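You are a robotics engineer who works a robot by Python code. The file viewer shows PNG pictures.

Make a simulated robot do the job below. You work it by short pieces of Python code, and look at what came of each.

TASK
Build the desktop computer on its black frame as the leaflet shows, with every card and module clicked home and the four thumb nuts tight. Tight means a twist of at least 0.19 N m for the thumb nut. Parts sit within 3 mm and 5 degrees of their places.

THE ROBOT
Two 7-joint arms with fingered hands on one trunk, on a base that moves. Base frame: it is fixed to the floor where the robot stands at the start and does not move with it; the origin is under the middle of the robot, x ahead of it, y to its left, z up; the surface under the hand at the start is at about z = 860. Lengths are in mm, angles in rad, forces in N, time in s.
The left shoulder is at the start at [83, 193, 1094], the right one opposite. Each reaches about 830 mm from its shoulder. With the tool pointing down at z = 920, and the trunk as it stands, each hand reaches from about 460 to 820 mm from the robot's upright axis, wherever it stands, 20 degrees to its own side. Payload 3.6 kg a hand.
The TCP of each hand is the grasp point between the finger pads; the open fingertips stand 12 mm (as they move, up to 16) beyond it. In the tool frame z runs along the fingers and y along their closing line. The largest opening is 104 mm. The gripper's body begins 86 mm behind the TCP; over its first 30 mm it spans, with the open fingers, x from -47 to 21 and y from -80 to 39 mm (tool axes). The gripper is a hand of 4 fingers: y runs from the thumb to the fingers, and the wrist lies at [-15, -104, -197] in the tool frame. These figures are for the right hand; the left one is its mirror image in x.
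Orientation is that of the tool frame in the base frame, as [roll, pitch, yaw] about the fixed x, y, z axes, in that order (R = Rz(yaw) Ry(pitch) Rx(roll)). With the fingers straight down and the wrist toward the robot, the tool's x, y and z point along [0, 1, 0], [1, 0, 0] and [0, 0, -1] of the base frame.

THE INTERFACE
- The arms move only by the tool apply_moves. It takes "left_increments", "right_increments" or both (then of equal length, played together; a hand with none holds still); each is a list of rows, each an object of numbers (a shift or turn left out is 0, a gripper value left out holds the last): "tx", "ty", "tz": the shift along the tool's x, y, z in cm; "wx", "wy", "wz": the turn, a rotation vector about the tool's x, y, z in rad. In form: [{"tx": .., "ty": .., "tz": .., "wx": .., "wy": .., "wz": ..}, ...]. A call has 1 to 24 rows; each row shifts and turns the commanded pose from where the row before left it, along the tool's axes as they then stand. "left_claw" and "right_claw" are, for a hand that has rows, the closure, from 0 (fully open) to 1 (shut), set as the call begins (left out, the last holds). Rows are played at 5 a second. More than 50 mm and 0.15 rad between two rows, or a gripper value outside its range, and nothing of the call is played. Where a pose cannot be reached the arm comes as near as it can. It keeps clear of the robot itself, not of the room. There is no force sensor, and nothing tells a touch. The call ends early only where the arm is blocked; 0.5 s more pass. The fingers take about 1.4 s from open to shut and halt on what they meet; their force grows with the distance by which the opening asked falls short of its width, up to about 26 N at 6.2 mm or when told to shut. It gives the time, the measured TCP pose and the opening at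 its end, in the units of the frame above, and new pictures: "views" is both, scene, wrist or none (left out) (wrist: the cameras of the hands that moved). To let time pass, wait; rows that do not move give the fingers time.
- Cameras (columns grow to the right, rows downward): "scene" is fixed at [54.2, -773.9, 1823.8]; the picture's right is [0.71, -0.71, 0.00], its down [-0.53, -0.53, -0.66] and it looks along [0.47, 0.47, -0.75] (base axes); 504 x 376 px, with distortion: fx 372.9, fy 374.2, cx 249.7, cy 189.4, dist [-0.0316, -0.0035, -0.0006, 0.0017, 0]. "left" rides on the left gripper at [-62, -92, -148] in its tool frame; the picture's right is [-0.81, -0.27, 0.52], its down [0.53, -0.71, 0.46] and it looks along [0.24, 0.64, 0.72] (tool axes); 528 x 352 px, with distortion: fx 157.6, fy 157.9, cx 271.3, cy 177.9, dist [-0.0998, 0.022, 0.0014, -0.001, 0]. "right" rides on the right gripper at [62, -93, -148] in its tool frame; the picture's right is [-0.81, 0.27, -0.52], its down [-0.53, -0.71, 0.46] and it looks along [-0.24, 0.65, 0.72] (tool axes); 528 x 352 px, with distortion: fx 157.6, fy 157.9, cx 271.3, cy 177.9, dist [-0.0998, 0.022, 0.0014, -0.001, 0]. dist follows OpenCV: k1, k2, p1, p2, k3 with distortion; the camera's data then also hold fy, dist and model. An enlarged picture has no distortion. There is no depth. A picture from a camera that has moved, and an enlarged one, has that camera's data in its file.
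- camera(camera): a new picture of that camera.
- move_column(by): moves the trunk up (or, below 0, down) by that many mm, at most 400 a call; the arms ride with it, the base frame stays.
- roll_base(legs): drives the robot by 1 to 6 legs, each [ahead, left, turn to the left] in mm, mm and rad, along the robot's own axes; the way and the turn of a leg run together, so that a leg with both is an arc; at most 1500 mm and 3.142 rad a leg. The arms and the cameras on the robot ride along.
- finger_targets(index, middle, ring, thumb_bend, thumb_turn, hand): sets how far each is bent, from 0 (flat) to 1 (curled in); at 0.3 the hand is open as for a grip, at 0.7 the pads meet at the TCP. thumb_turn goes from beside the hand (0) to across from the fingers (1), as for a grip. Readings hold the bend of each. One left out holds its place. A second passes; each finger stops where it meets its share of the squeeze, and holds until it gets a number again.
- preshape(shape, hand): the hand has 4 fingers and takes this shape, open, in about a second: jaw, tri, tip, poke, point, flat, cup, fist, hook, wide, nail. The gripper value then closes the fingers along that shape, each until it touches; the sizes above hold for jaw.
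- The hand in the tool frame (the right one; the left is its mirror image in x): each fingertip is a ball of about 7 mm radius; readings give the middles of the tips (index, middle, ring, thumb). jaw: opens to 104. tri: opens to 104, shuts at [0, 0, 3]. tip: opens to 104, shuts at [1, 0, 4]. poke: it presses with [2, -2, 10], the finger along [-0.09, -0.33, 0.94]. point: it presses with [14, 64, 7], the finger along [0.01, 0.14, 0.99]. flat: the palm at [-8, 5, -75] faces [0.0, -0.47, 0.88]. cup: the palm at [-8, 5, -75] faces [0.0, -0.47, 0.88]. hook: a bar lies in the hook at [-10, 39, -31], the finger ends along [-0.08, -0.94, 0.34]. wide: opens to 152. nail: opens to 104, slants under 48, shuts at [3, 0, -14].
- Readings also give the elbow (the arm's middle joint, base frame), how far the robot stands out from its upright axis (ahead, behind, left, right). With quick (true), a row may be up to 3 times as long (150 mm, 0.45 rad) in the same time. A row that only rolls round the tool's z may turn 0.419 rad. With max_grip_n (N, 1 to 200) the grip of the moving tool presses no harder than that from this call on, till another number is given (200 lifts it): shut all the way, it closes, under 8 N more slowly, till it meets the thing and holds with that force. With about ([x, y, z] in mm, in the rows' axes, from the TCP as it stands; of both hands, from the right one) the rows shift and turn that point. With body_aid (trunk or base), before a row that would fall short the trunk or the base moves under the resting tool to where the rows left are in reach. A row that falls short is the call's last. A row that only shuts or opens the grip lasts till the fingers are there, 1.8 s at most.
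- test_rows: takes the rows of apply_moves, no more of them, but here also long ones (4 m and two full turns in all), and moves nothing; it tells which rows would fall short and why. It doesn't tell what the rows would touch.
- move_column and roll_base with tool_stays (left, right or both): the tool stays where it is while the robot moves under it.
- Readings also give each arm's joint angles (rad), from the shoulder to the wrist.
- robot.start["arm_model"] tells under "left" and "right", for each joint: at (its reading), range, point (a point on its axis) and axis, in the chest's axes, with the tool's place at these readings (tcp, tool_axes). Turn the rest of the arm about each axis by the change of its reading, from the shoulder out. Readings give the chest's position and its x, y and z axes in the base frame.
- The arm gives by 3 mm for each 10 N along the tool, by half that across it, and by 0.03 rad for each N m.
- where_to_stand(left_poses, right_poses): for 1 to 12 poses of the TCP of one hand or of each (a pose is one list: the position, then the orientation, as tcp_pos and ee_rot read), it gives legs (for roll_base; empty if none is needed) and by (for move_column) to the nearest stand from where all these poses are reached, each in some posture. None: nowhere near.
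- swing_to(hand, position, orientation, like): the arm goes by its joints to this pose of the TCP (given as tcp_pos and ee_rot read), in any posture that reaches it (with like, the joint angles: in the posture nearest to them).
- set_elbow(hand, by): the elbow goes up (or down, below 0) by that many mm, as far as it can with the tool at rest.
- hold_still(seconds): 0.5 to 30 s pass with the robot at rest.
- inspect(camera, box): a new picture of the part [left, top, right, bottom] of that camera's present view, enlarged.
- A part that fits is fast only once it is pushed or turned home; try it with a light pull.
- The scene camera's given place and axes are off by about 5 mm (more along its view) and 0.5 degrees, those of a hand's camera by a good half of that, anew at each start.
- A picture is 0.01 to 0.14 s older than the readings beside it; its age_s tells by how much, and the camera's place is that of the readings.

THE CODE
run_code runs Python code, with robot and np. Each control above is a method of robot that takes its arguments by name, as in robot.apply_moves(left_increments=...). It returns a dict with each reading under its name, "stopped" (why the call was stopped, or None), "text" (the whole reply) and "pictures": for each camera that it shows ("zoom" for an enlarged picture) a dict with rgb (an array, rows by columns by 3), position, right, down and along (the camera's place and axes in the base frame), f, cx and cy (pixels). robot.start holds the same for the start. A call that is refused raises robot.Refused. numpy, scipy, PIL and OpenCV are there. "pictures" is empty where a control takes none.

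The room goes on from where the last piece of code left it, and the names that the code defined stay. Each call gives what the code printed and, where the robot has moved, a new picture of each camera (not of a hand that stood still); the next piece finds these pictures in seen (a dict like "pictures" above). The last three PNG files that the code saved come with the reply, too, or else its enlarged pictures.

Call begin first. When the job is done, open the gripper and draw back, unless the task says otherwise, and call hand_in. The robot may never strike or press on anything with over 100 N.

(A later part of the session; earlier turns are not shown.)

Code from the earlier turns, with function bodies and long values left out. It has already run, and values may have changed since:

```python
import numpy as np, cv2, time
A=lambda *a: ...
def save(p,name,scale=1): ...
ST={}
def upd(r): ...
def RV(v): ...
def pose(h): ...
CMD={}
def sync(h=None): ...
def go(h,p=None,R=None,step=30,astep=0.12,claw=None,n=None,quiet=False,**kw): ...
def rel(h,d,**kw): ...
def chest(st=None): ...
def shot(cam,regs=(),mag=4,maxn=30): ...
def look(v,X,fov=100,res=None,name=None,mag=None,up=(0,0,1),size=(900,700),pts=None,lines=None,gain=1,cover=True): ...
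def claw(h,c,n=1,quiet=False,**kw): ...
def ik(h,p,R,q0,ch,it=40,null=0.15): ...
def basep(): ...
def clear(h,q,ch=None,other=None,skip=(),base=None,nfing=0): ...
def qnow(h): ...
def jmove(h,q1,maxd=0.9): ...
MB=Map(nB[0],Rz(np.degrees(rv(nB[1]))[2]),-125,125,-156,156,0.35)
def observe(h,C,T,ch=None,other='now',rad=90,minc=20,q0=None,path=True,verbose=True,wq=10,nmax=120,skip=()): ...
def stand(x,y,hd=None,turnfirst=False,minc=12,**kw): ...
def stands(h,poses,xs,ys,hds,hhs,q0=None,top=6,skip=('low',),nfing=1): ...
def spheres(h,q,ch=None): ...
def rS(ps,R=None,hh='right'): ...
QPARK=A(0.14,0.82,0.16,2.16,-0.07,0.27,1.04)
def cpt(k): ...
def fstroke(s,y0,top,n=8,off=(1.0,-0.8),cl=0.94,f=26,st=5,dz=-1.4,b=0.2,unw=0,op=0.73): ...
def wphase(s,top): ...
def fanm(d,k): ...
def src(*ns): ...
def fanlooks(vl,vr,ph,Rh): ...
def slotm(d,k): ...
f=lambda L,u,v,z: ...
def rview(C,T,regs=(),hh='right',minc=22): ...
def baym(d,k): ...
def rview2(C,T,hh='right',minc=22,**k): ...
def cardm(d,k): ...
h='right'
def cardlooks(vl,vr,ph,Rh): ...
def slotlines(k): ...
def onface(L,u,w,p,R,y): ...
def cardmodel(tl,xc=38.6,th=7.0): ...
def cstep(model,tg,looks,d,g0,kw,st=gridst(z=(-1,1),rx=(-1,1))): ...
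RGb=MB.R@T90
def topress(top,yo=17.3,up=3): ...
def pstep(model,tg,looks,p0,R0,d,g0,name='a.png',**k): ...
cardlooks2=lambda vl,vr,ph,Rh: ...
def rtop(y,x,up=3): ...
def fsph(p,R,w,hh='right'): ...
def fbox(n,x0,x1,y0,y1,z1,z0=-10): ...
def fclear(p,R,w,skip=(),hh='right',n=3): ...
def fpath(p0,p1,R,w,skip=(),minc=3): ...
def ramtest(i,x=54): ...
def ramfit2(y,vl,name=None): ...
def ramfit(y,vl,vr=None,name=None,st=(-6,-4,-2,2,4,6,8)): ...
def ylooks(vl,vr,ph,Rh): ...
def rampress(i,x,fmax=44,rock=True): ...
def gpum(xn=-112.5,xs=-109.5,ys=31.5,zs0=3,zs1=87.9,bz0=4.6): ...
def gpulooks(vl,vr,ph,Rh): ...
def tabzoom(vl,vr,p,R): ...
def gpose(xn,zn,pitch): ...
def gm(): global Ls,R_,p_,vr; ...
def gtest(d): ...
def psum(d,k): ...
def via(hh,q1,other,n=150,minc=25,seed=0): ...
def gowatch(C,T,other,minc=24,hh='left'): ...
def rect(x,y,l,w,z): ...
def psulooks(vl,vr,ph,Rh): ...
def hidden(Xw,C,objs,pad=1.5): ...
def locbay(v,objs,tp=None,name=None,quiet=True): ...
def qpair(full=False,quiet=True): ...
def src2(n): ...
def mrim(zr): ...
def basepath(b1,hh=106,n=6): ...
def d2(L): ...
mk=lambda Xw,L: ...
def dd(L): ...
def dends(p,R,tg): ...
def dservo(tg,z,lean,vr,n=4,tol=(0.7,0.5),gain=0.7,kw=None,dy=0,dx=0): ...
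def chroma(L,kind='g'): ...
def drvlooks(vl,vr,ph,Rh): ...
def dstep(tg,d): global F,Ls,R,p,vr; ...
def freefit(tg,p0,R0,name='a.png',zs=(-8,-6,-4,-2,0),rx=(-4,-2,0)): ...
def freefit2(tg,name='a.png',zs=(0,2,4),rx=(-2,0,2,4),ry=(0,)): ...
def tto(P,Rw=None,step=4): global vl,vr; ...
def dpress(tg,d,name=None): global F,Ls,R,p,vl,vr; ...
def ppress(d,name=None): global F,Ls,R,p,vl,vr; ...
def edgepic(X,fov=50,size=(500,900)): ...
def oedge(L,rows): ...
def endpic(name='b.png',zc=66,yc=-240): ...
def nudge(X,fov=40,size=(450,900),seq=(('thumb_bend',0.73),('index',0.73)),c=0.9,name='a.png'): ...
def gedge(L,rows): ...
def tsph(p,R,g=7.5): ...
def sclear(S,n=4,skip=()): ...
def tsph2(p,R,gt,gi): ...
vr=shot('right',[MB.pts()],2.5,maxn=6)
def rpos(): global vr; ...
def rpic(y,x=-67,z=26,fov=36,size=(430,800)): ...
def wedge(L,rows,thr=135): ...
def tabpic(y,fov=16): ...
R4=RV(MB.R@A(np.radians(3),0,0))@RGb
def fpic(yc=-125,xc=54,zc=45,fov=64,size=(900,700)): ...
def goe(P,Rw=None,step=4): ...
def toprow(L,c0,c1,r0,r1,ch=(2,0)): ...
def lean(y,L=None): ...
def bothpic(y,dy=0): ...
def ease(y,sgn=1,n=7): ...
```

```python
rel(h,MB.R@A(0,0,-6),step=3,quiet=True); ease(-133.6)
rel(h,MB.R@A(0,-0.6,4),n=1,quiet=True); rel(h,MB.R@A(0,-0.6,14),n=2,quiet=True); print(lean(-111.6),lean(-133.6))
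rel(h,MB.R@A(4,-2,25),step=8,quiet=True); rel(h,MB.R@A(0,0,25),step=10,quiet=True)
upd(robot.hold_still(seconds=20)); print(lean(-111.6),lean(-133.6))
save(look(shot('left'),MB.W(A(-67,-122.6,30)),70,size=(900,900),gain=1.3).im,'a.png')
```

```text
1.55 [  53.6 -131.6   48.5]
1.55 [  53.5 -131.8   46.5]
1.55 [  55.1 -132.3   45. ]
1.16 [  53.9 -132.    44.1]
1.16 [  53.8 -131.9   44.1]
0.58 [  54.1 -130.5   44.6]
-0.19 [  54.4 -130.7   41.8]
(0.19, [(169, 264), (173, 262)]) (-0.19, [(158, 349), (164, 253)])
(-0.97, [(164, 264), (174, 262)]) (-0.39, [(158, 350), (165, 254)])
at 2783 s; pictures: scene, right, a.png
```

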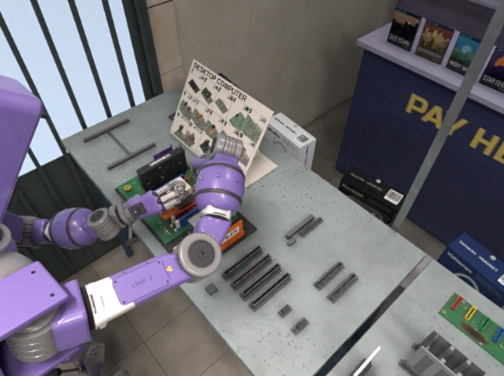

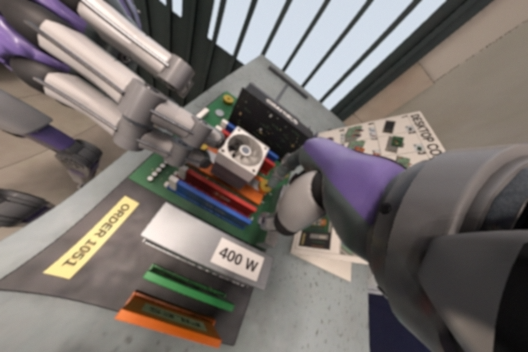

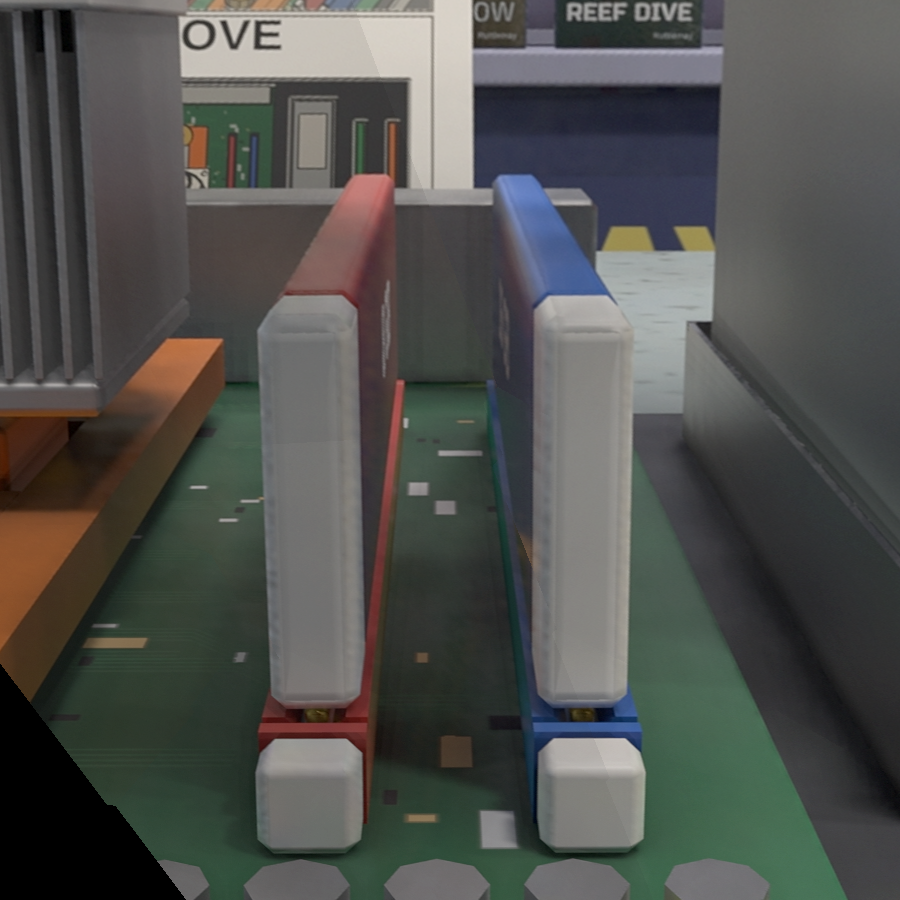

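```python
go(h,CMD[h][0]+MB.R@A(5,-70,25),RGb,step=15,quiet=True); sync()
Q,c=via('left',QPARK,rS([CMD[h][0]],CMD[h][1]),minc=32); print(len(Q),c); assert c[0]>24
for q in Q: assert jmove('left',q)
sync()
claw(h,0.33,n=4,max_grip_n=3,quiet=True); upd(robot.hold_still(seconds=0.5)); upd(robot.finger_targets(thumb_bend=0.645,hand='right')); upd(robot.hold_still(seconds=1.5)); print(ST['right_fingertips'])
ft=A(ST['right_fingertips']); gi=ft[0,1]-7; gt=-ft[3,1]-7
def npose(x,yface,ztip,ln,gap=2.5):
    Rl=RV(MB.R@A(np.radians(ln),0,0))@RGb; tip=MB.W(A(x,yface-7.5-gap,ztip)); return tip-Rl@A(0,-gt-7,3.2),Rl
NP={'gpu':npose(62,49,95,0),'yel':npose(52,106,58,-20,2.0),'pur':npose(52,135,58,-12)}
for k,(P,Rl) in NP.items(): print(k,(MB.R.T@(P-MB.p)).round(1),sclear(tsph2(P,Rl,gt,gi),5))
poses=[]
for k,(P,Rl) in NP.items(): poses+=[(P+A(0,0,75 if k!='gpu' else 45),Rl),(P,Rl)]
_=stands('right',poses,(-115,-60),(-20,30),(4,),(106,),skip=('low','gpu','ycard'))
```

```text
2 (np.float64(32.23804298438244), 'cool2')
l t2786 p [ 410.    27.7 1088.8] err [0.8 0.2 0.2] [ 0.1 -0.1 -0. ] w 28.3 q [ 0.46  0.56 -0.14  2.17 -0.64  0.02  1.07] 
l t2788 p [ 351.1  100.9 1073. ] err [-0.1 -0.5 -0.3] [0.2 0.1 0.1] w 28.3 q [ 0.14  0.82  0.16  2.15 -0.08  0.27  1.04] 
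[[-0.1, 41.8, 4.3], [-9.4, -4.2, -47.0], [-25.1, -7.1, -54.8], [3.2, -14.4, 2.9]]
gpu [62.  53.4 98.2] [(2.5, 'gpu'), (22.8, 'gbr'), (26.2, 'ycard'), (43.5, 'pcard'), (47.3, 'ybr')]
yel [ 52.  111.1  56.1] [(2.1, 'gpu'), (2.1, 'ycard'), (4.3, 'pcard'), (17.5, 'pbr'), (29.1, 'ybr')]
pur [ 52.  139.8  58.1] [(2.5, 'pcard'), (7.6, 'ycard'), (20.2, 'gpu'), (25.4, 'pbr'), (39.2, 'yport')]
87 (-60, 30, 4, 106) m0.58 clr 94 cool2 [ 1.8   0.5  -1.15  1.34  1.71 -1.32 -0.67]
62 (-60, -20, 4, 106) m0.41 clr 94 cool2 [ 1.82  0.37 -1.18  1.27  1.67 -1.29 -0.62]
9 (-115, 30, 4, 106) m0.06 clr 94 cool2 [ 1.86  0.33 -1.15  0.94  1.73 -1.37 -0.89]
at 2792 s; pictures: scene, right, left
```

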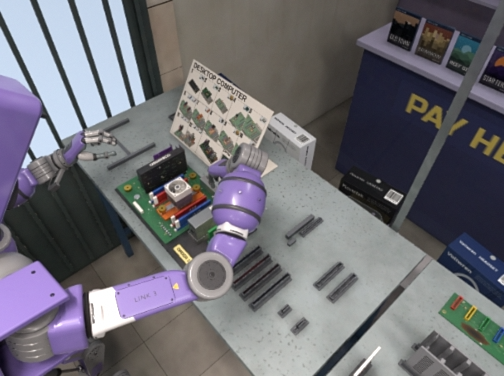

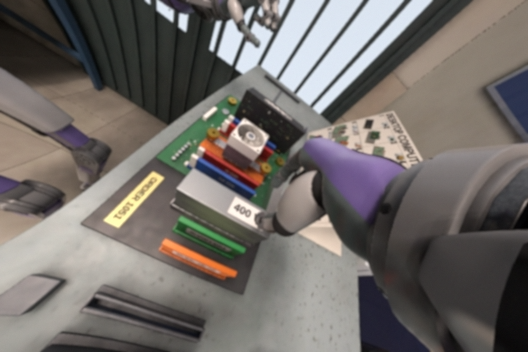

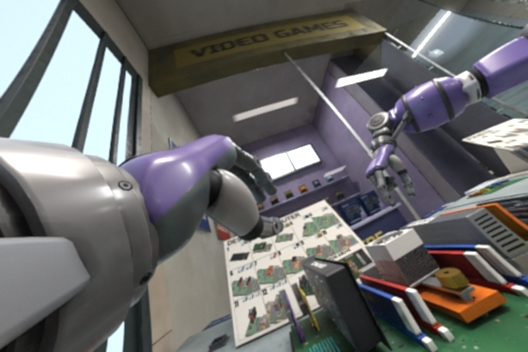

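```python
o=basepath((-75,10,4)); print(o)
assert min(min(a[0],b[0]) for a,b in o)>20
stand(-75,10,4); sync(); print(basep(),(MB.R.T@(pose('right')[0]-MB.p)).round())
P,Rl=NP['gpu']; hi=P+A(0,0,42)
pm=pose(h)[0]; print(min(sclear(tsph2(pm+(hi-pm)*t,Rl,gt,gi),1) for t in np.linspace(0,1,12)))
go(h,hi,Rl,step=15,quiet=True)
def vgo(P,step=5):
    b=rpos(); rel(h,P-MB.W(b),step=step,quiet=True)
vgo(P+A(0,0,20)); vgo(P); b=rpos()
def cardpics(X,fr=70,fl=90):
    return np.hstack([look(shot('right'),MB.W(A(*X)),fr,size=(480,480),gain=1.6).im,look(shot('left'),MB.W(A(*X)),fl,size=(480,480),gain=1.6).im])
save(cardpics((40,55,95),120,130),'a.png')
```

```text
[[(72, 'gpu'), (61, 'psuin')], [(87, 'gpu'), (64, 'psuin')], [(110, 'gpu'), (62, 'cool2')], [(131, 'low'), (63, 'cool2')], [(118, 'wall'), (67, 'cool2')], [(84, 'wall'), (52, 'gpu')]]
base [-74.2    10.4     3.896] t 2794.8 out [656.0, 260.0, 499.0, 402.0] 
[-74.2    10.4     3.896] [ 89. -36. 136.]
[(25.5, 'gpu')]
tcp [ 63.4  51.7 139.6] enc [ 63.7  52.  139.5]
tcp [ 61.2  53.5 117.8] enc [ 60.2  53.4 117.4]
tcp [61.6 53.6 98.7] enc [61.2 54.4 98.1]
at 2799 s; pictures: scene, right, left, a.png
```

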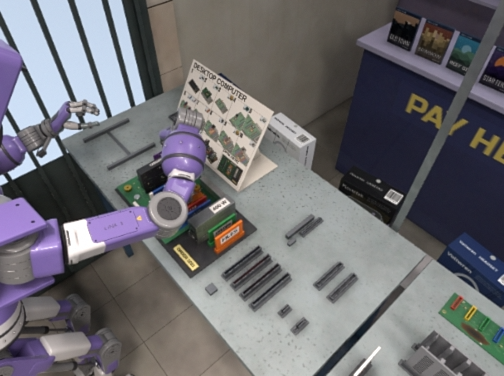

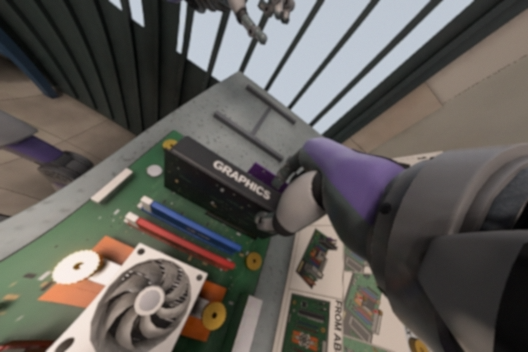

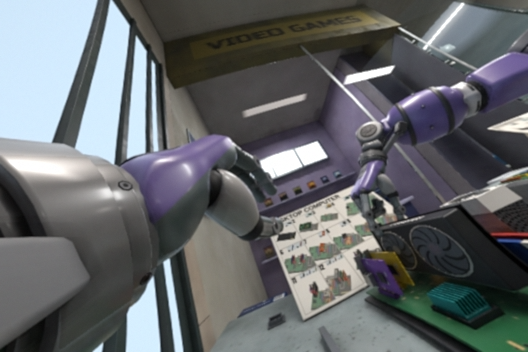

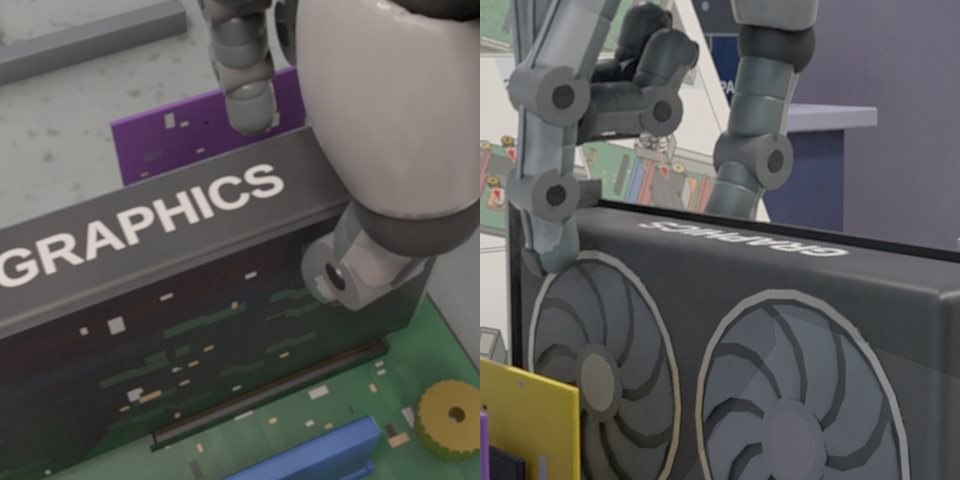

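```python
def shift(a,b):
    ga,gb=[cv2.cvtColor(x,cv2.COLOR_RGB2GRAY).astype(np.float32) for x in (a,b)]
    return np.round(cv2.phaseCorrelate(ga,gb,cv2.createHanningWindow(ga.shape[::-1],cv2.CV_32F))[0],1)
def nudge2(Xtop,Xref,seq,back,cam='left',fov=44):
    def two():
        v=shot(cam); return look(v,MB.W(A(*Xtop)),fov,size=(440,440),gain=1.8).im,look(v,MB.W(A(*Xref)),fov,size=(440,440),gain=1.8).im
    a=two(); out=[np.vstack(a)]
    for k,b in seq:
        upd(robot.finger_targets(hand='right',**{k:b})); upd(robot.hold_still(seconds=0.7)); c=two(); out.append(np.vstack(c))
        print(k,A(ST['right_fingertips'])[[0,3]].tolist(),ST['right_bend'],'top px',shift(a[0],c[0]),'ref px',shift(a[1],c[1]))
        upd(robot.finger_targets(hand='right',**{k:back[k]}))
    save(np.hstack(out),'a.png')
nudge2((-62,70,92),(-99,110,8),(('thumb_bend',0.74),('index',0.58)),{'thumb_bend':0.645,'index':0.40})
print(ST['right_fingertips'])
```

```text
thumb_bend [[-0.1, 41.8, 4.3], [4.2, -10.5, 2.3]] [0.43, 0.93, 0.95, 0.62, 1.0] top px [ 2.4 -1.4] ref px [-25.9  38.3]
index [[3.4, 35.0, 3.7], [3.9, -14.8, 1.8]] [0.48, 0.93, 0.95, 0.63, 1.0] top px [ 1.4 -1.6] ref px [-20.5  22.7]
[[4.4, 43.3, 4.0], [-9.4, -4.2, -47.0], [-25.1, -7.1, -54.8], [3.9, -14.8, 1.8]]
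at 2805 s; pictures: scene, a.png
```

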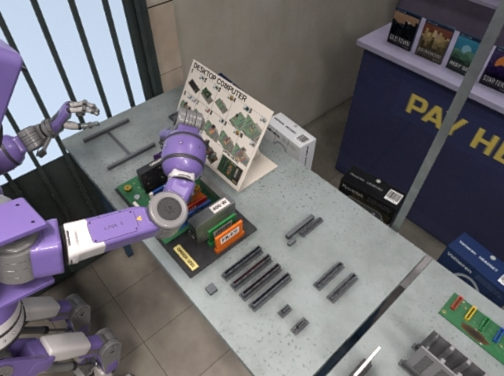

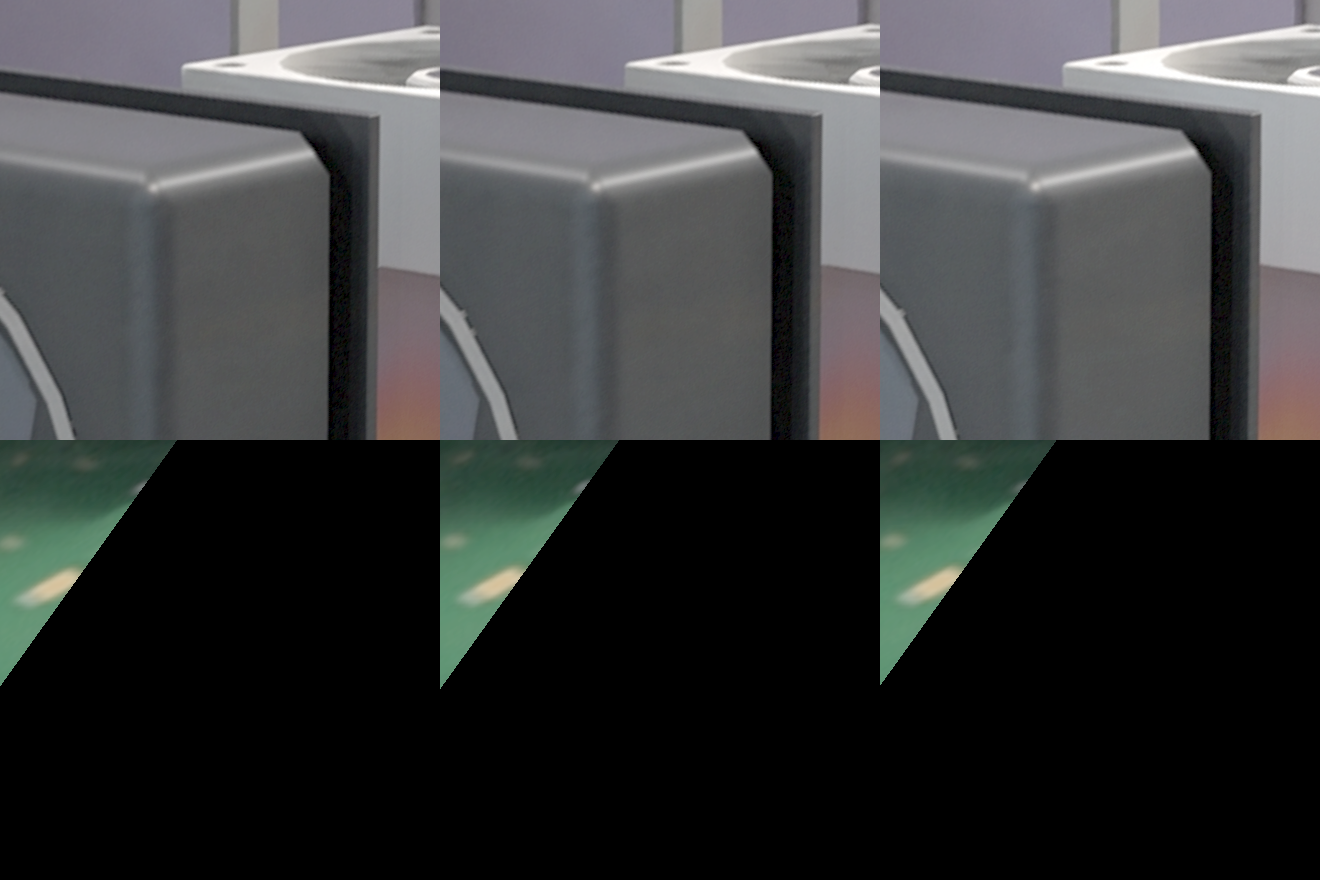

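```python
ft=A(ST['right_fingertips']); gi=ft[0,1]-7; gt=-ft[3,1]-7
NP={'yel':npose(52,106,58,-20,2.0),'pur':npose(52,135,58,-12)}
def spath(p0,p1,Rl): return min(sclear(tsph2(p0+(p1-p0)*t,Rl,gt,gi),1) for t in np.linspace(0,1,14))
rel(h,MB.R@A(0,0,36),step=8,quiet=True)
P,Rl=NP['pur']; hi=P+A(0,0,76); print(spath(pose(h)[0],hi,Rl),spath(pose(h)[0],hi,RGb),spath(hi,P,Rl))
go(h,hi,Rl,step=15,astep=0.05,quiet=True)
def vgo(P,step=5):
    b=MB.R.T@(pose(h)[0]-MB.p); print('enc',b.round(1)); rel(h,P-MB.W(b),step=step,quiet=True)
vgo(P+A(0,0,40),8); vgo(P+A(0,0,18)); 
vl=shot('left'); save(look(vl,MB.W(A(50,125,70)),110,size=(900,800),gain=1.5).im,'a.png'); print((MB.R.T@(pose(h)[0]-MB.p)).round(1),(MB.R.T@(P-MB.p)).round(1)); 
try: b=rpos()
except Exception as e: print(e)
```

```text
[(16.4, 'gpu')] [(22.5, 'gpu')] [(2.5, 'pcard')]
enc [ 52.4 137.4 133.9]
enc [ 51.8 141.4  97.1]
[ 50.8 140.2  76.5] [ 52.  140.1  58.1]
tcp [ 51.6 140.8  76.5] enc [ 50.8 140.2  76.5]
at 2811 s; pictures: scene, right, a.png
```

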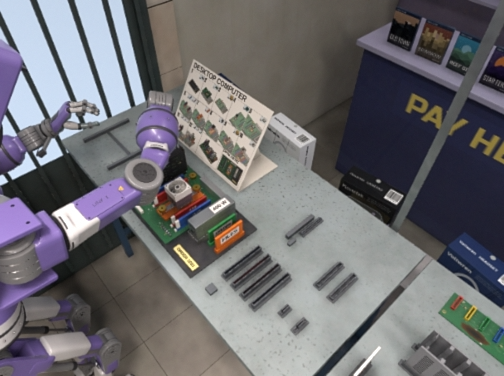

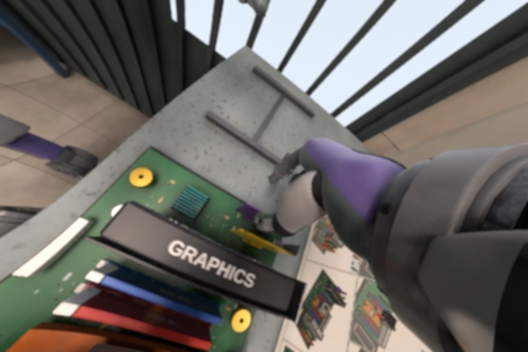

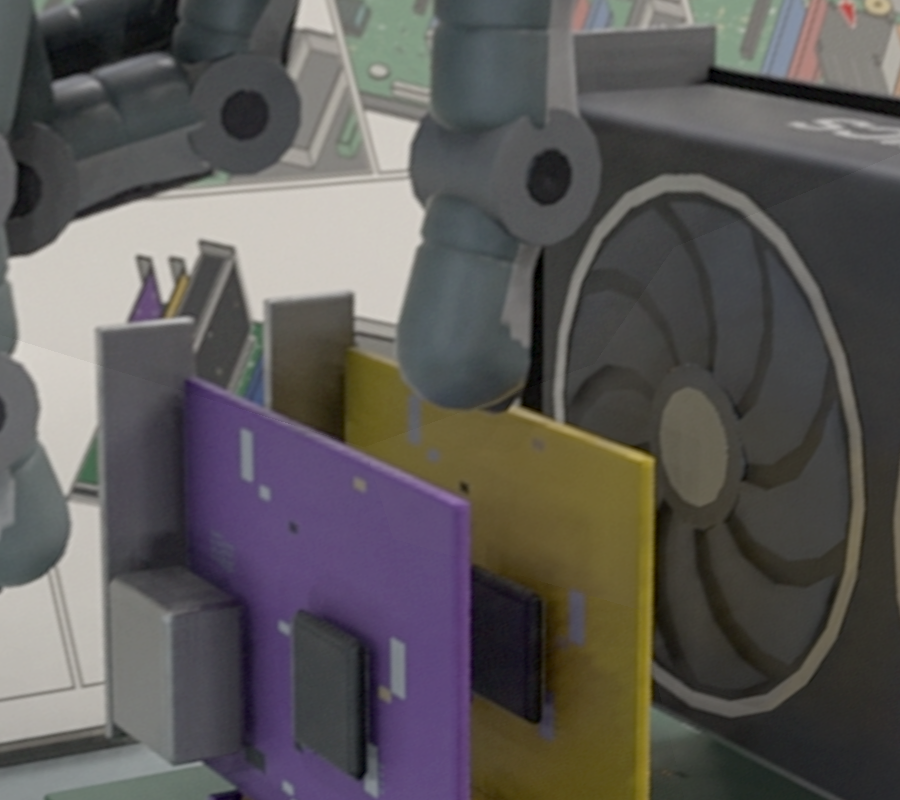

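```python
rel(h,MB.R@A(0.4,-0.8,-18.4),step=5,quiet=True); b=rpos()
nudge2((28,136,56),(-60,66,60),(('thumb_bend',0.74),),{'thumb_bend':0.645},fov=36)
print(ST['right_fingertips'])
```

```text
tcp [ 52.  139.4  58. ] enc [ 51.6 138.6  59. ]
thumb_bend [[5.6, 46.6, 4.3], [4.2, -9.3, 2.4]] [0.4, 0.93, 0.95, 0.67, 1.0] top px [-0.3 -0.1] ref px [ 0.8 -0. ]
[[5.6, 46.6, 4.3], [-9.4, -4.2, -47.0], [-25.1, -7.1, -54.8], [4.6, -14.9, 2.1]]
at 2815 s; pictures: scene, right, a.png
```

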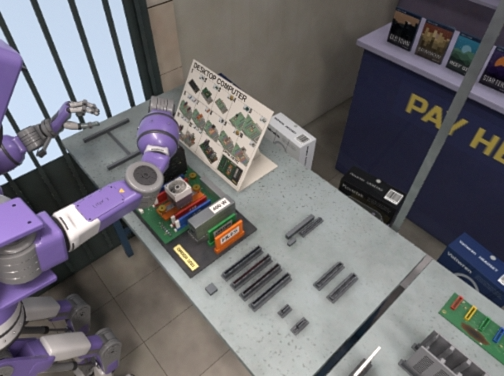

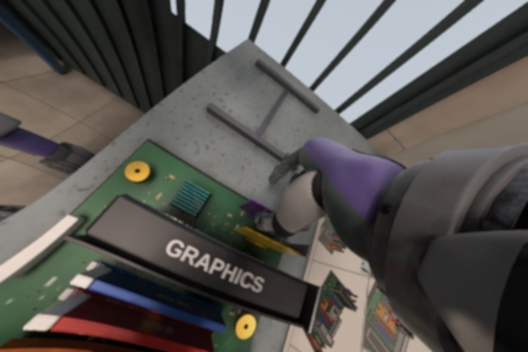

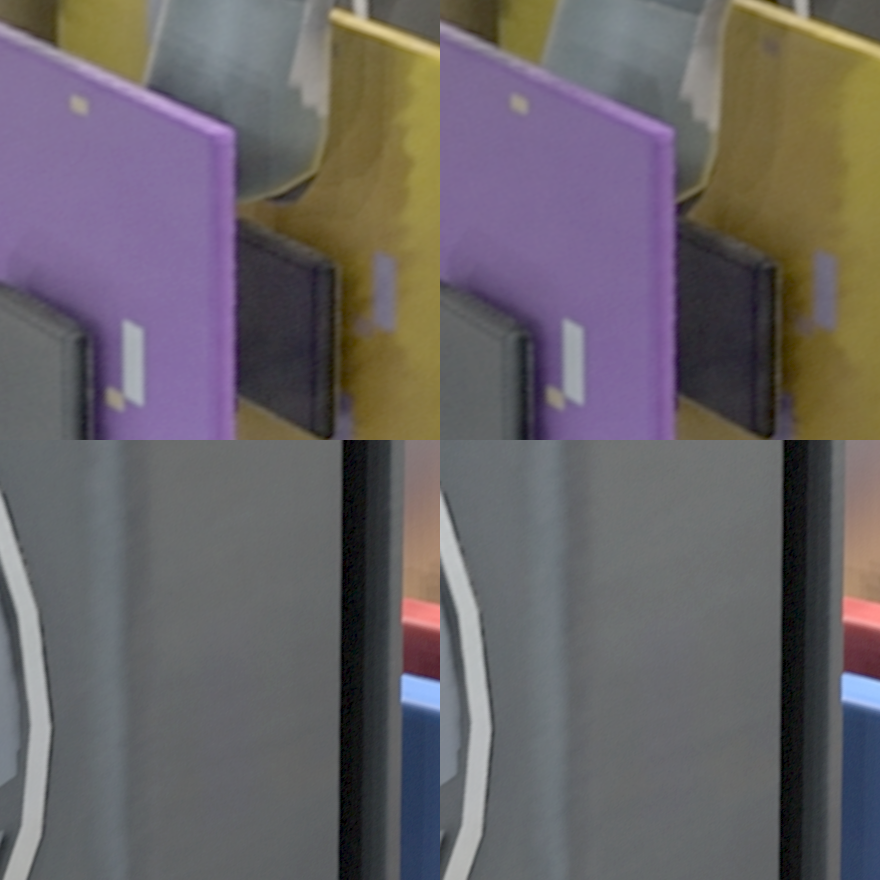

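```python
ft=A(ST['right_fingertips']); gi=ft[0,1]-7; gt=-ft[3,1]-7
P,Rl=npose(52,106,58.5,-21,1.6); print((MB.R.T@(P-MB.p)).round(1),sclear(tsph2(P,Rl,gt,gi),4))
rel(h,MB.R@A(0,0,24),step=6,quiet=True)
hi=P+MB.R@A(0,2,24); p0=pose(h)[0]; print(sclear(tsph2(p0,Rl,gt,gi),2),spath(p0,hi,Rl),spath(hi,P,Rl))
go(h,None,Rl,astep=0.04,quiet=True)
vgo(hi+MB.R@A(0,3,0),6); b=rpos(); rel(h,P+MB.R@A(0,0.4,12)-MB.W(b),step=4,quiet=True); b=rpos()
vl=shot('left'); save(np.hstack([look(vl,MB.W(A(50,105,75)),90,size=(800,800),gain=1.5).im,look(vr,MB.W(A(45,98,75)),90,size=(800,800),gain=1.5).im]),'a.png')
```

```text
[ 52.  112.   56.1] [(1.7, 'ycard'), (2.9, 'gpu'), (9.3, 'pcard'), (17.5, 'pbr')]
[(17.1, 'pcard'), (19.9, 'ycard')] [(5.1, 'gpu')] [(1.3, 'ycard')]
enc [ 50.4 139.4  82.2]
tcp [ 53.  118.1  79.7] enc [ 52.3 118.1  79.2]
tcp [ 52.  112.4  67.9] enc [ 51.  111.7  67.8]
at 2820 s; pictures: scene, right, a.png
```

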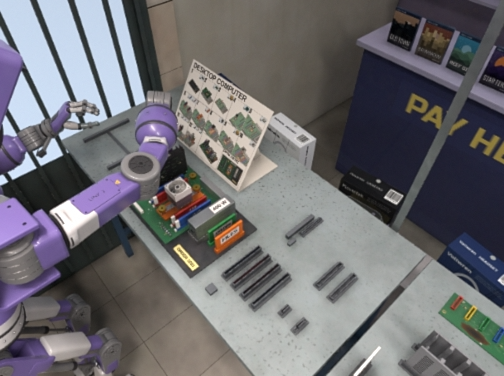

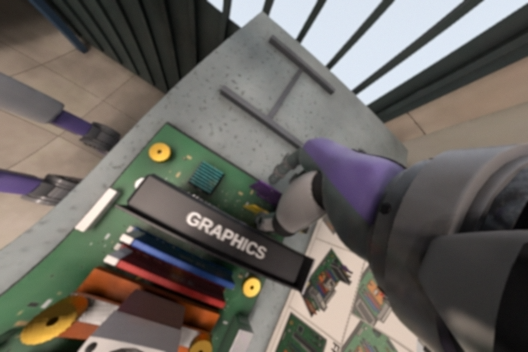

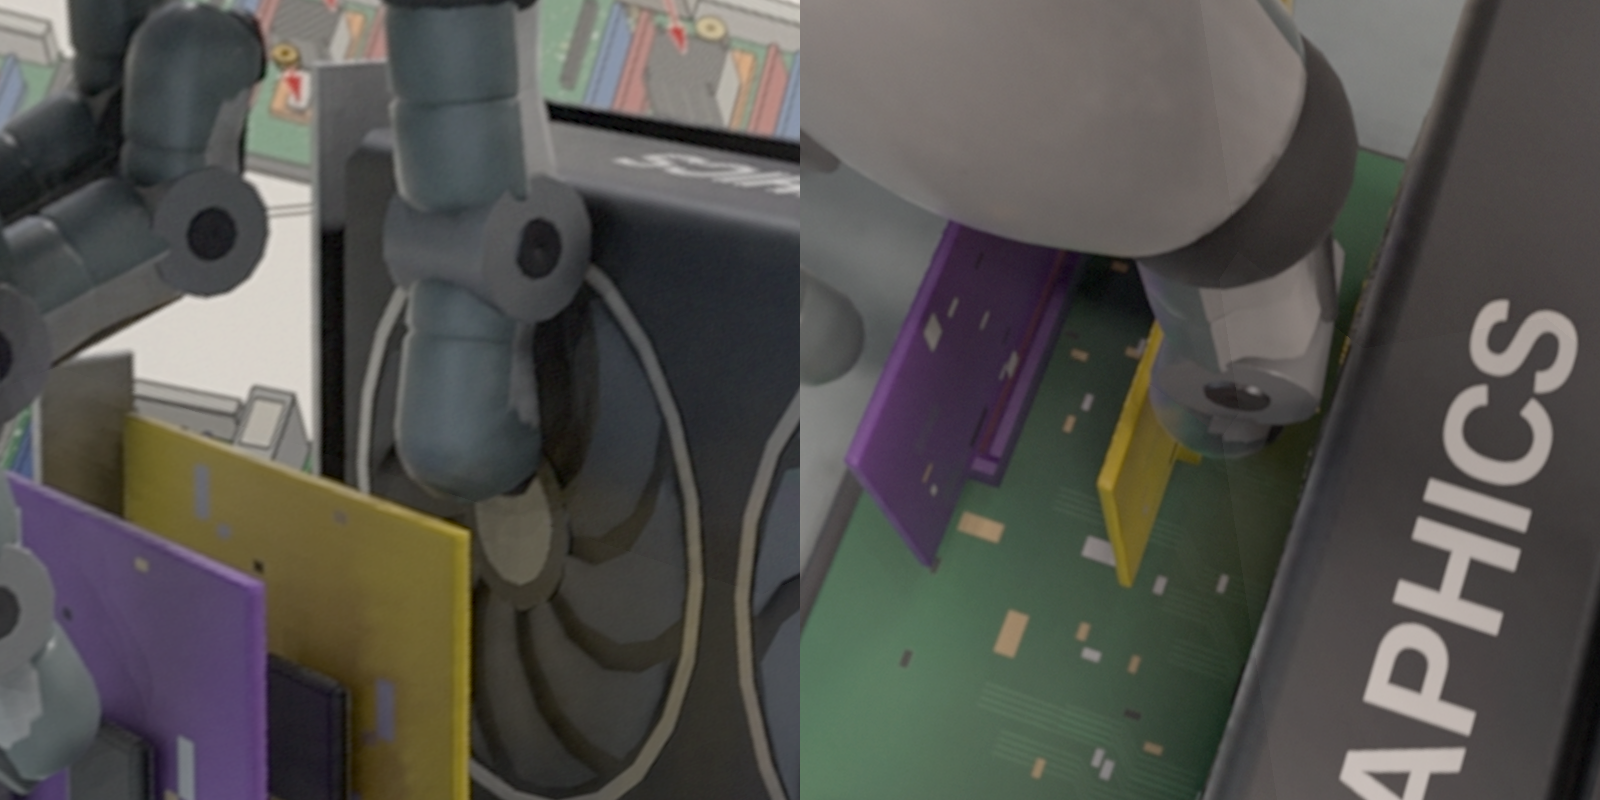

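```python
rel(h,MB.R@A(0,-0.5,-11.3),step=4,quiet=True); b=rpos()
nudge2((35,107,56),(28,136,56),(('thumb_bend',0.74),),{'thumb_bend':0.645},fov=30)
print(ST['right_fingertips'])
rel(h,MB.R@A(0,0.3,14),step=4,quiet=True); rel(h,MB.R@A(0,8,14),step=6,quiet=True); rel(h,MB.R@A(0,6,55),step=10,quiet=True); print((MB.R.T@(pose(h)[0]-MB.p)).round(1))
```

```text
tcp [ 52.4 111.4  56.5] enc [ 51.5 110.8  56.1]
thumb_bend [[5.6, 46.6, 4.3], [4.6, -10.9, 2.1]] [0.4, 0.93, 0.95, 0.63, 1.0] top px [ 0.6 -0.5] ref px [ 1.  -0.1]
[[5.6, 46.6, 4.3], [-9.4, -4.2, -47.0], [-25.1, -7.1, -54.8], [4.4, -15.3, 2.7]]
[ 51.4 126.2 140.2]
at 2827 s; pictures: scene, right, a.png
```

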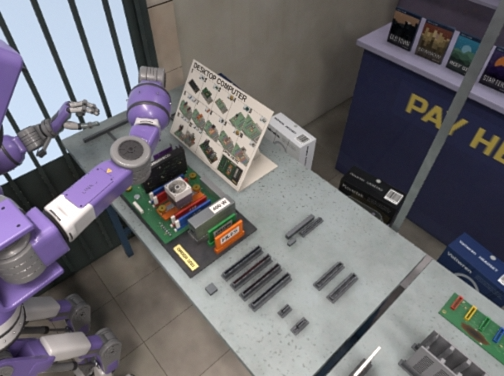

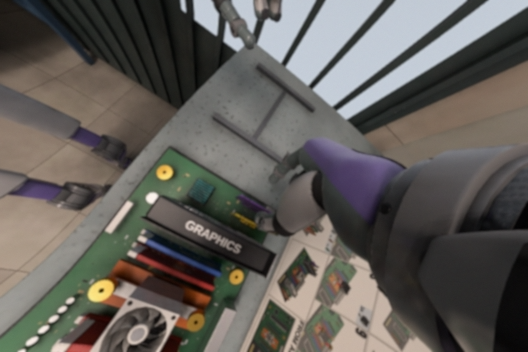

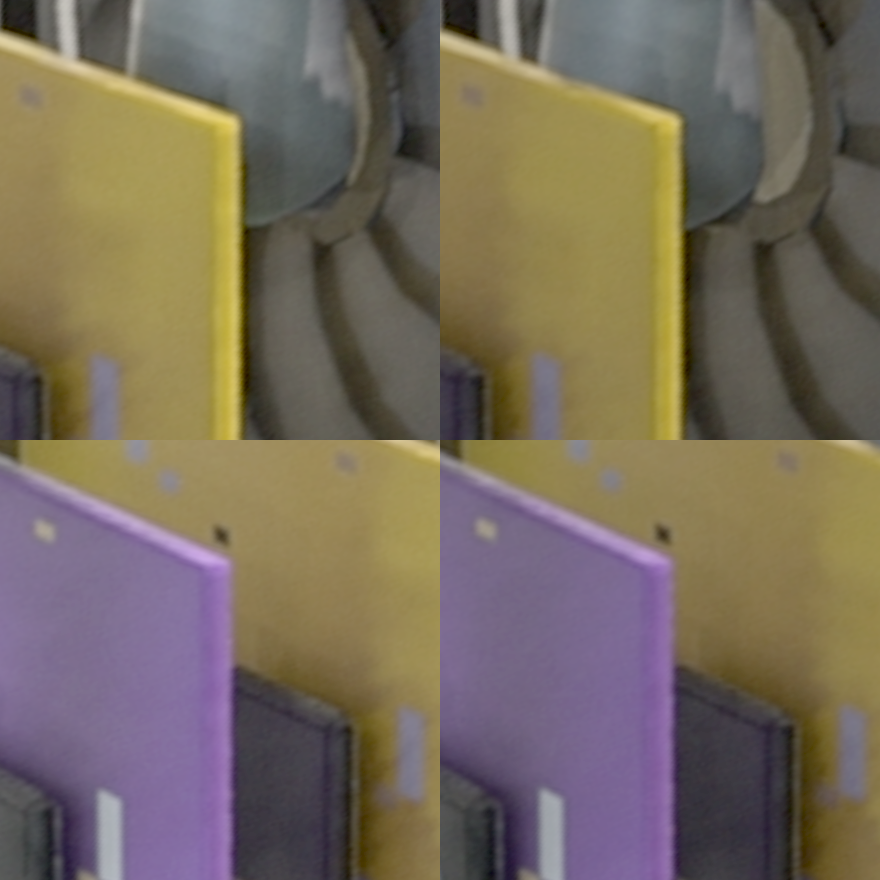

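```python
go(h,MB.W(A(50,100,155)),RGb,step=12,astep=0.06,quiet=True)
go(h,MB.W(A(60,-130,160)),RGb,step=25,quiet=True); sync()
o=basepath((-112,-34,4)); print(o); assert min(min(a[0],b[0]) for a,b in o)>25
stand(-112,-34,4); sync()
other=rS([CMD[h][0]],CMD[h][1])
o=observe('left',MB.W(A(-195,3.3,66)),MB.W(A(0,3.3,15)),other=other,minc=30,verbose=False,path=False)
for x in o[:4]: print('cam',(MB.R.T@(x[4]-MB.p)).round(),x[1].round(2),x[5])
```

```text
[[(83, 'wall'), (76, 'cool2')], [(92, 'wall'), (75, 'cool2')], [(101, 'wall'), (76, 'cool2')], [(111, 'wall'), (78, 'cool2')], [(120, 'wall'), (81, 'cool2')], [(130, 'wall'), (85, 'cool2')]]
base [-114.1    -33.9      4.183] t 2832.7 out [613.0, 260.0, 499.0, 473.0] 
cam [-195.    3.   66.] [ 0.74  0.4  -0.84  2.1  -1.   -0.46  0.48] (np.float64(31.92388863420615), 'gpu')
cam [-208.   -8.   72.] [ 0.48  0.14 -0.58  2.14 -0.68 -0.27 -0.02] (np.float64(32.31292948394935), 'gpu')
cam [-219.   27.   87.] [ 0.73  0.57 -0.85  2.23 -1.13 -0.58  0.87] (np.float64(32.92274759131317), 'gpu')
cam [-173.   73.  106.] [ 0.44  0.17 -0.27  2.02 -0.85 -0.37  1.29] (np.float64(33.082997159235866), 'gpu')
at 2833 s; pictures: scene, right, left
```

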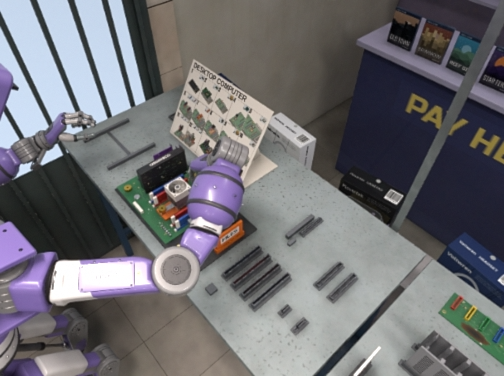

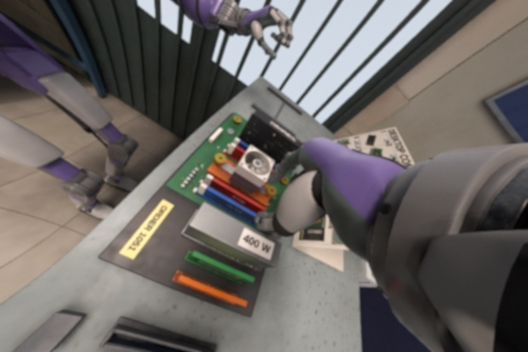

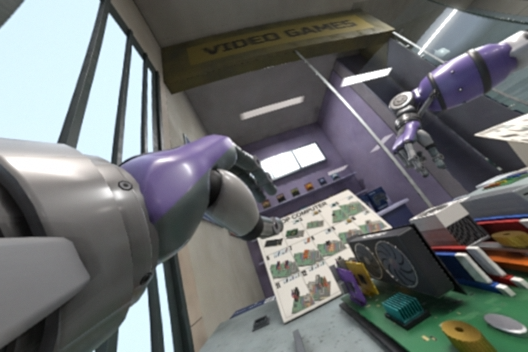

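```python
Q,c=via('left',o[0][1],other,minc=30); print(len(Q),c); assert c[0]>24
for q in Q: assert jmove('left',q)
sync()
print('blue',lean(14.3),'red',lean(-7.7))
vl=shot('left')
save(np.hstack([look(vl,MB.W(A(-67,3.3,30)),70,size=(900,900),gain=1.3).im,look(vl,MB.W(A(-30,0,45)),210,size=(1050,900),gain=1.3).im]),'a.png')
```

```text
2 (np.float64(31.92388863420615), 'gpu')
l t2836 p [ 409.7  141.8 1281.1] err [ 1.6  0.1 -0.9] [0.  0.2 0.3] w 28.3 q [ 1.61  1.06 -1.27  2.31 -1.05 -1.04  1.51] 
l t2837 p [ 430.8   42.2 1148.2] err [ 0.8  0.3 -0.6] [-0.1 -0.2  0. ] w 28.3 q [ 1.31  0.77 -1.21  2.21 -1.04 -0.85  1.07] 
l t2838 p [ 411.6  -25.  1036.3] err [ 0.4 -0.8  0.5] [ 0.  -0.  -0.2] w 28.3 q [ 0.93  0.53 -1.07  2.1  -1.08 -0.65  0.7 ] 
blue (-9.47, [(126, 274), (180, 269)]) red (0.39, [(172, 287), (175, 263)])
at 2838 s; pictures: scene, left, a.png
```

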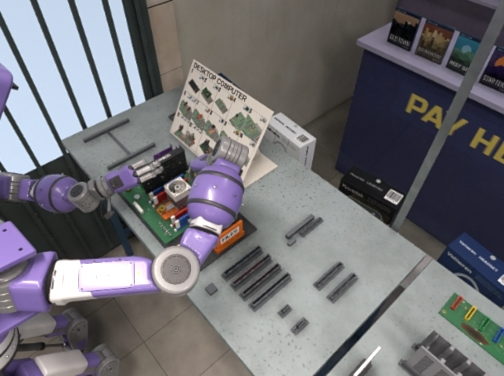

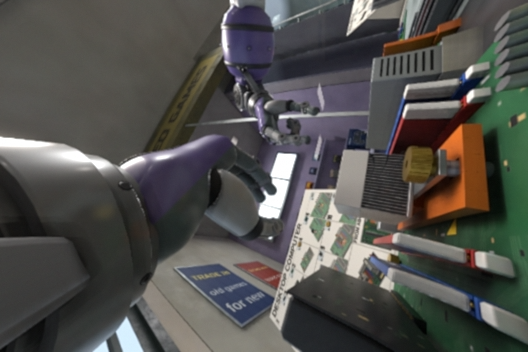

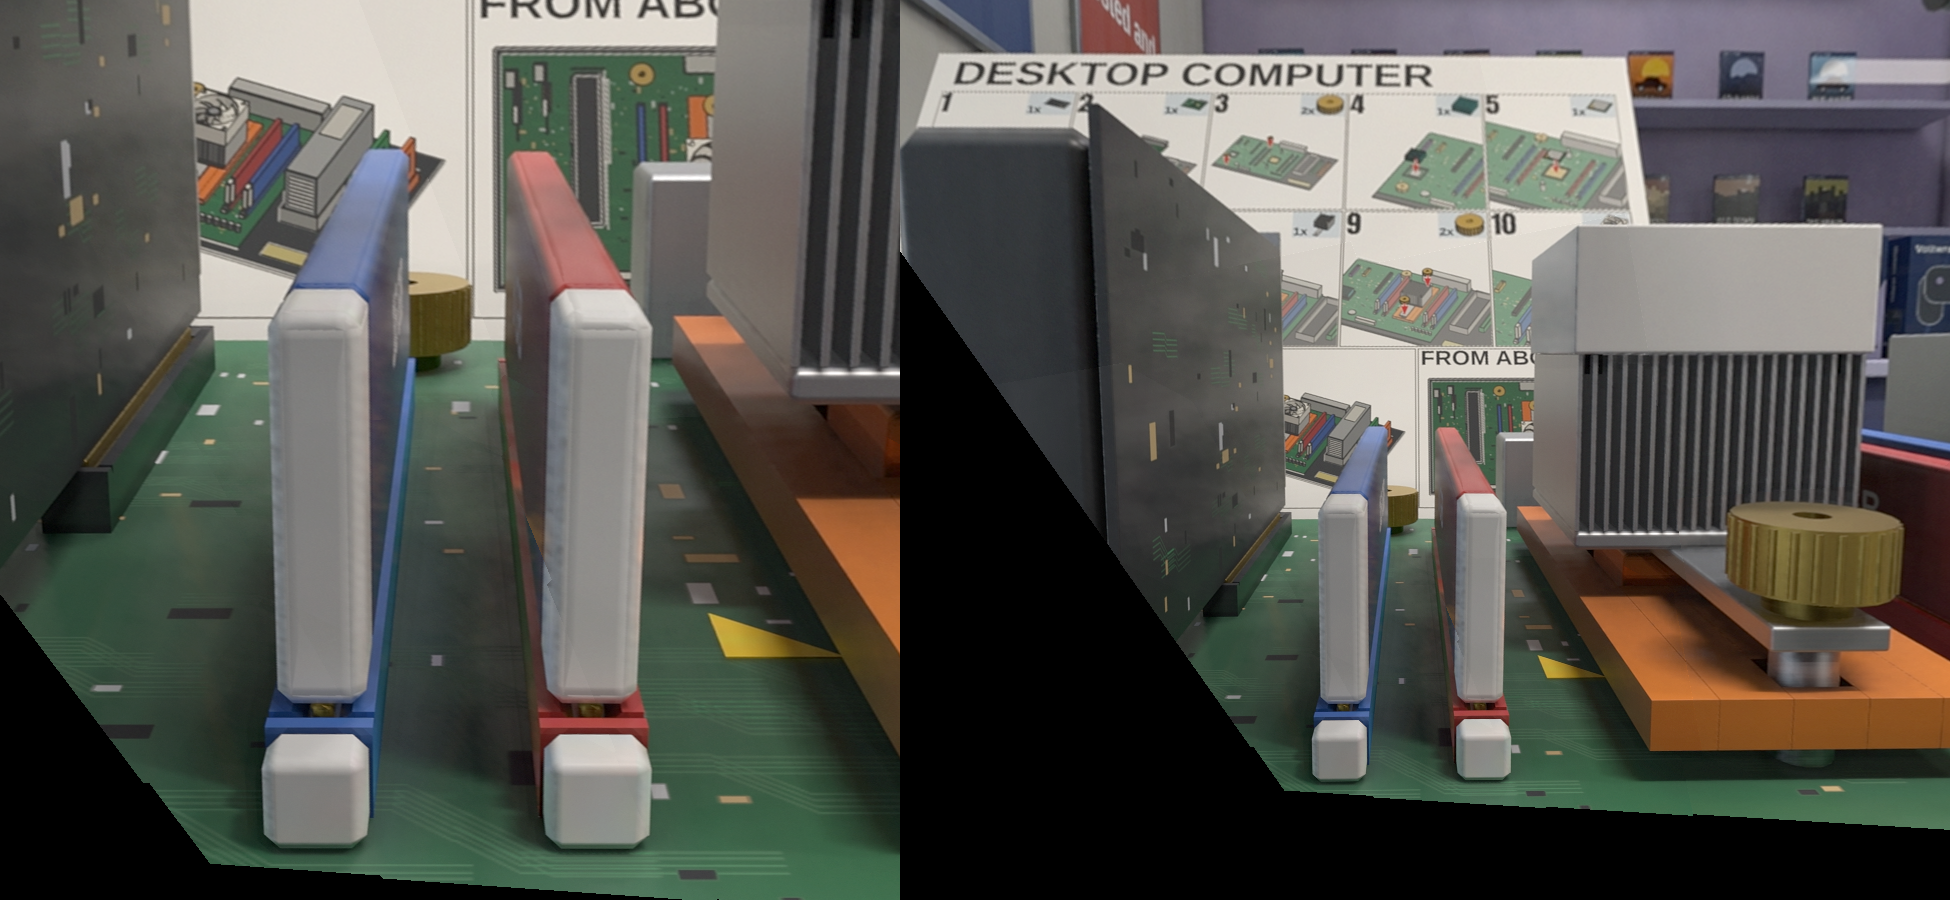

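```python
claw(h,0.89,n=6,max_grip_n=4,quiet=True); upd(robot.hold_still(seconds=1.5)); print(ST['right_fingertips'])
ft=A(ST['right_fingertips']); gi=ft[0,1]-7; gt=-ft[3,1]-7
yT=3.3-gi-7
oL=[spheres('left',qnow('left'))]
p0=pose(h)[0]; W1=MB.W(A(66,-70,125)); W2=MB.W(A(58,yT,108)); W3=MB.W(A(56,yT,56)); W4=MB.W(A(56,yT,41))
q=qnow('right')
for a_,b_ in ((p0,W1),(W1,W2),(W2,W3),(W3,W4)):
    q,m,_=ik('right',b_,R4,q,chest()); print(round(m,2),clear('right',q,chest(),oL,skip=('low','ramL','cool2','gpu')),spath(a_,b_,R4),sclear(tsph2(b_,R4,gt,gi),4))
```

```text
[[0.3, 12.1, 4.6], [-9.5, -4.7, -47.7], [-25.1, -7.1, -54.8], [-0.2, -13.8, 3.2]]
0.6 (np.float64(63.98940007331257), 'other') [(40.0, 'fan')] [(40.4, 'fan'), (76.0, 'n1'), (76.1, 'ram2'), (84.9, 'ram3')]
0.59 (np.float64(54.15182393490896), 'other') [(24.9, 'fan')] [(24.9, 'fan'), (34.6, 'gpu'), (42.1, 'gbr'), (56.4, 'ram1')]
0.57 (np.float64(36.94323555320068), 'io') [(6.4, 'ram0')] [(6.4, 'ram0'), (6.6, 'ram1'), (15.0, 'fan'), (15.9, 'gpu')]
0.55 (np.float64(30.556254593428463), 'io') [(-1.5, 'ram0')] [(-1.5, 'ram0'), (0.2, 'ram1'), (8.5, 'fan'), (14.4, 'n1')]
at 2843 s; pictures: scene, right
```

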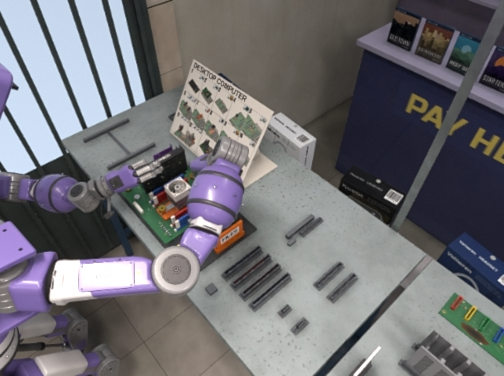

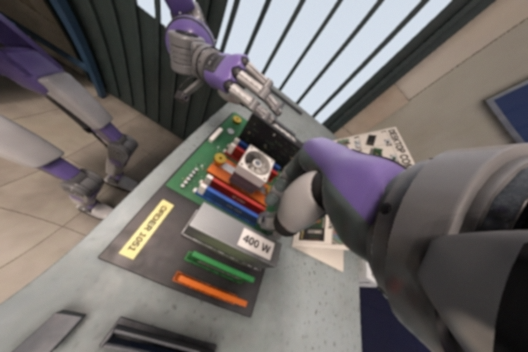

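```python
go(h,W1,R4,step=20,quiet=True); go(h,W2,R4,step=20,quiet=True)
b=rpos(); rel(h,MB.R@(A(56,yT,70)-b),step=8,quiet=True); b=rpos(); rel(h,MB.R@(A(56,yT,54.5)-b),step=5,quiet=True); b=rpos()
def lean2(y,side):
    L=rpic(y); e=wedge(L,(330,600)); k=0 if side=='l' else 1
    return round(float(np.degrees(((e[0][k]-e[1][k])+(5 if k==0 else -3))/12/24.7)),2)
print(lean2(14.3,'r'),lean2(-7.7,'l'))
save(fpic(yc=0,xc=56,zc=42).im,'a.png')
```

```text
tcp [ 58.6  -9.  107.1] enc [ 57.9  -9.6 107.8]
tcp [56.  -8.1 69.8] enc [56.5 -8.5 69.7]
tcp [56.  -8.  55.5] enc [54.8 -6.9 54.5]
0.77 0.39
at 2848 s; pictures: scene, right, a.png
```

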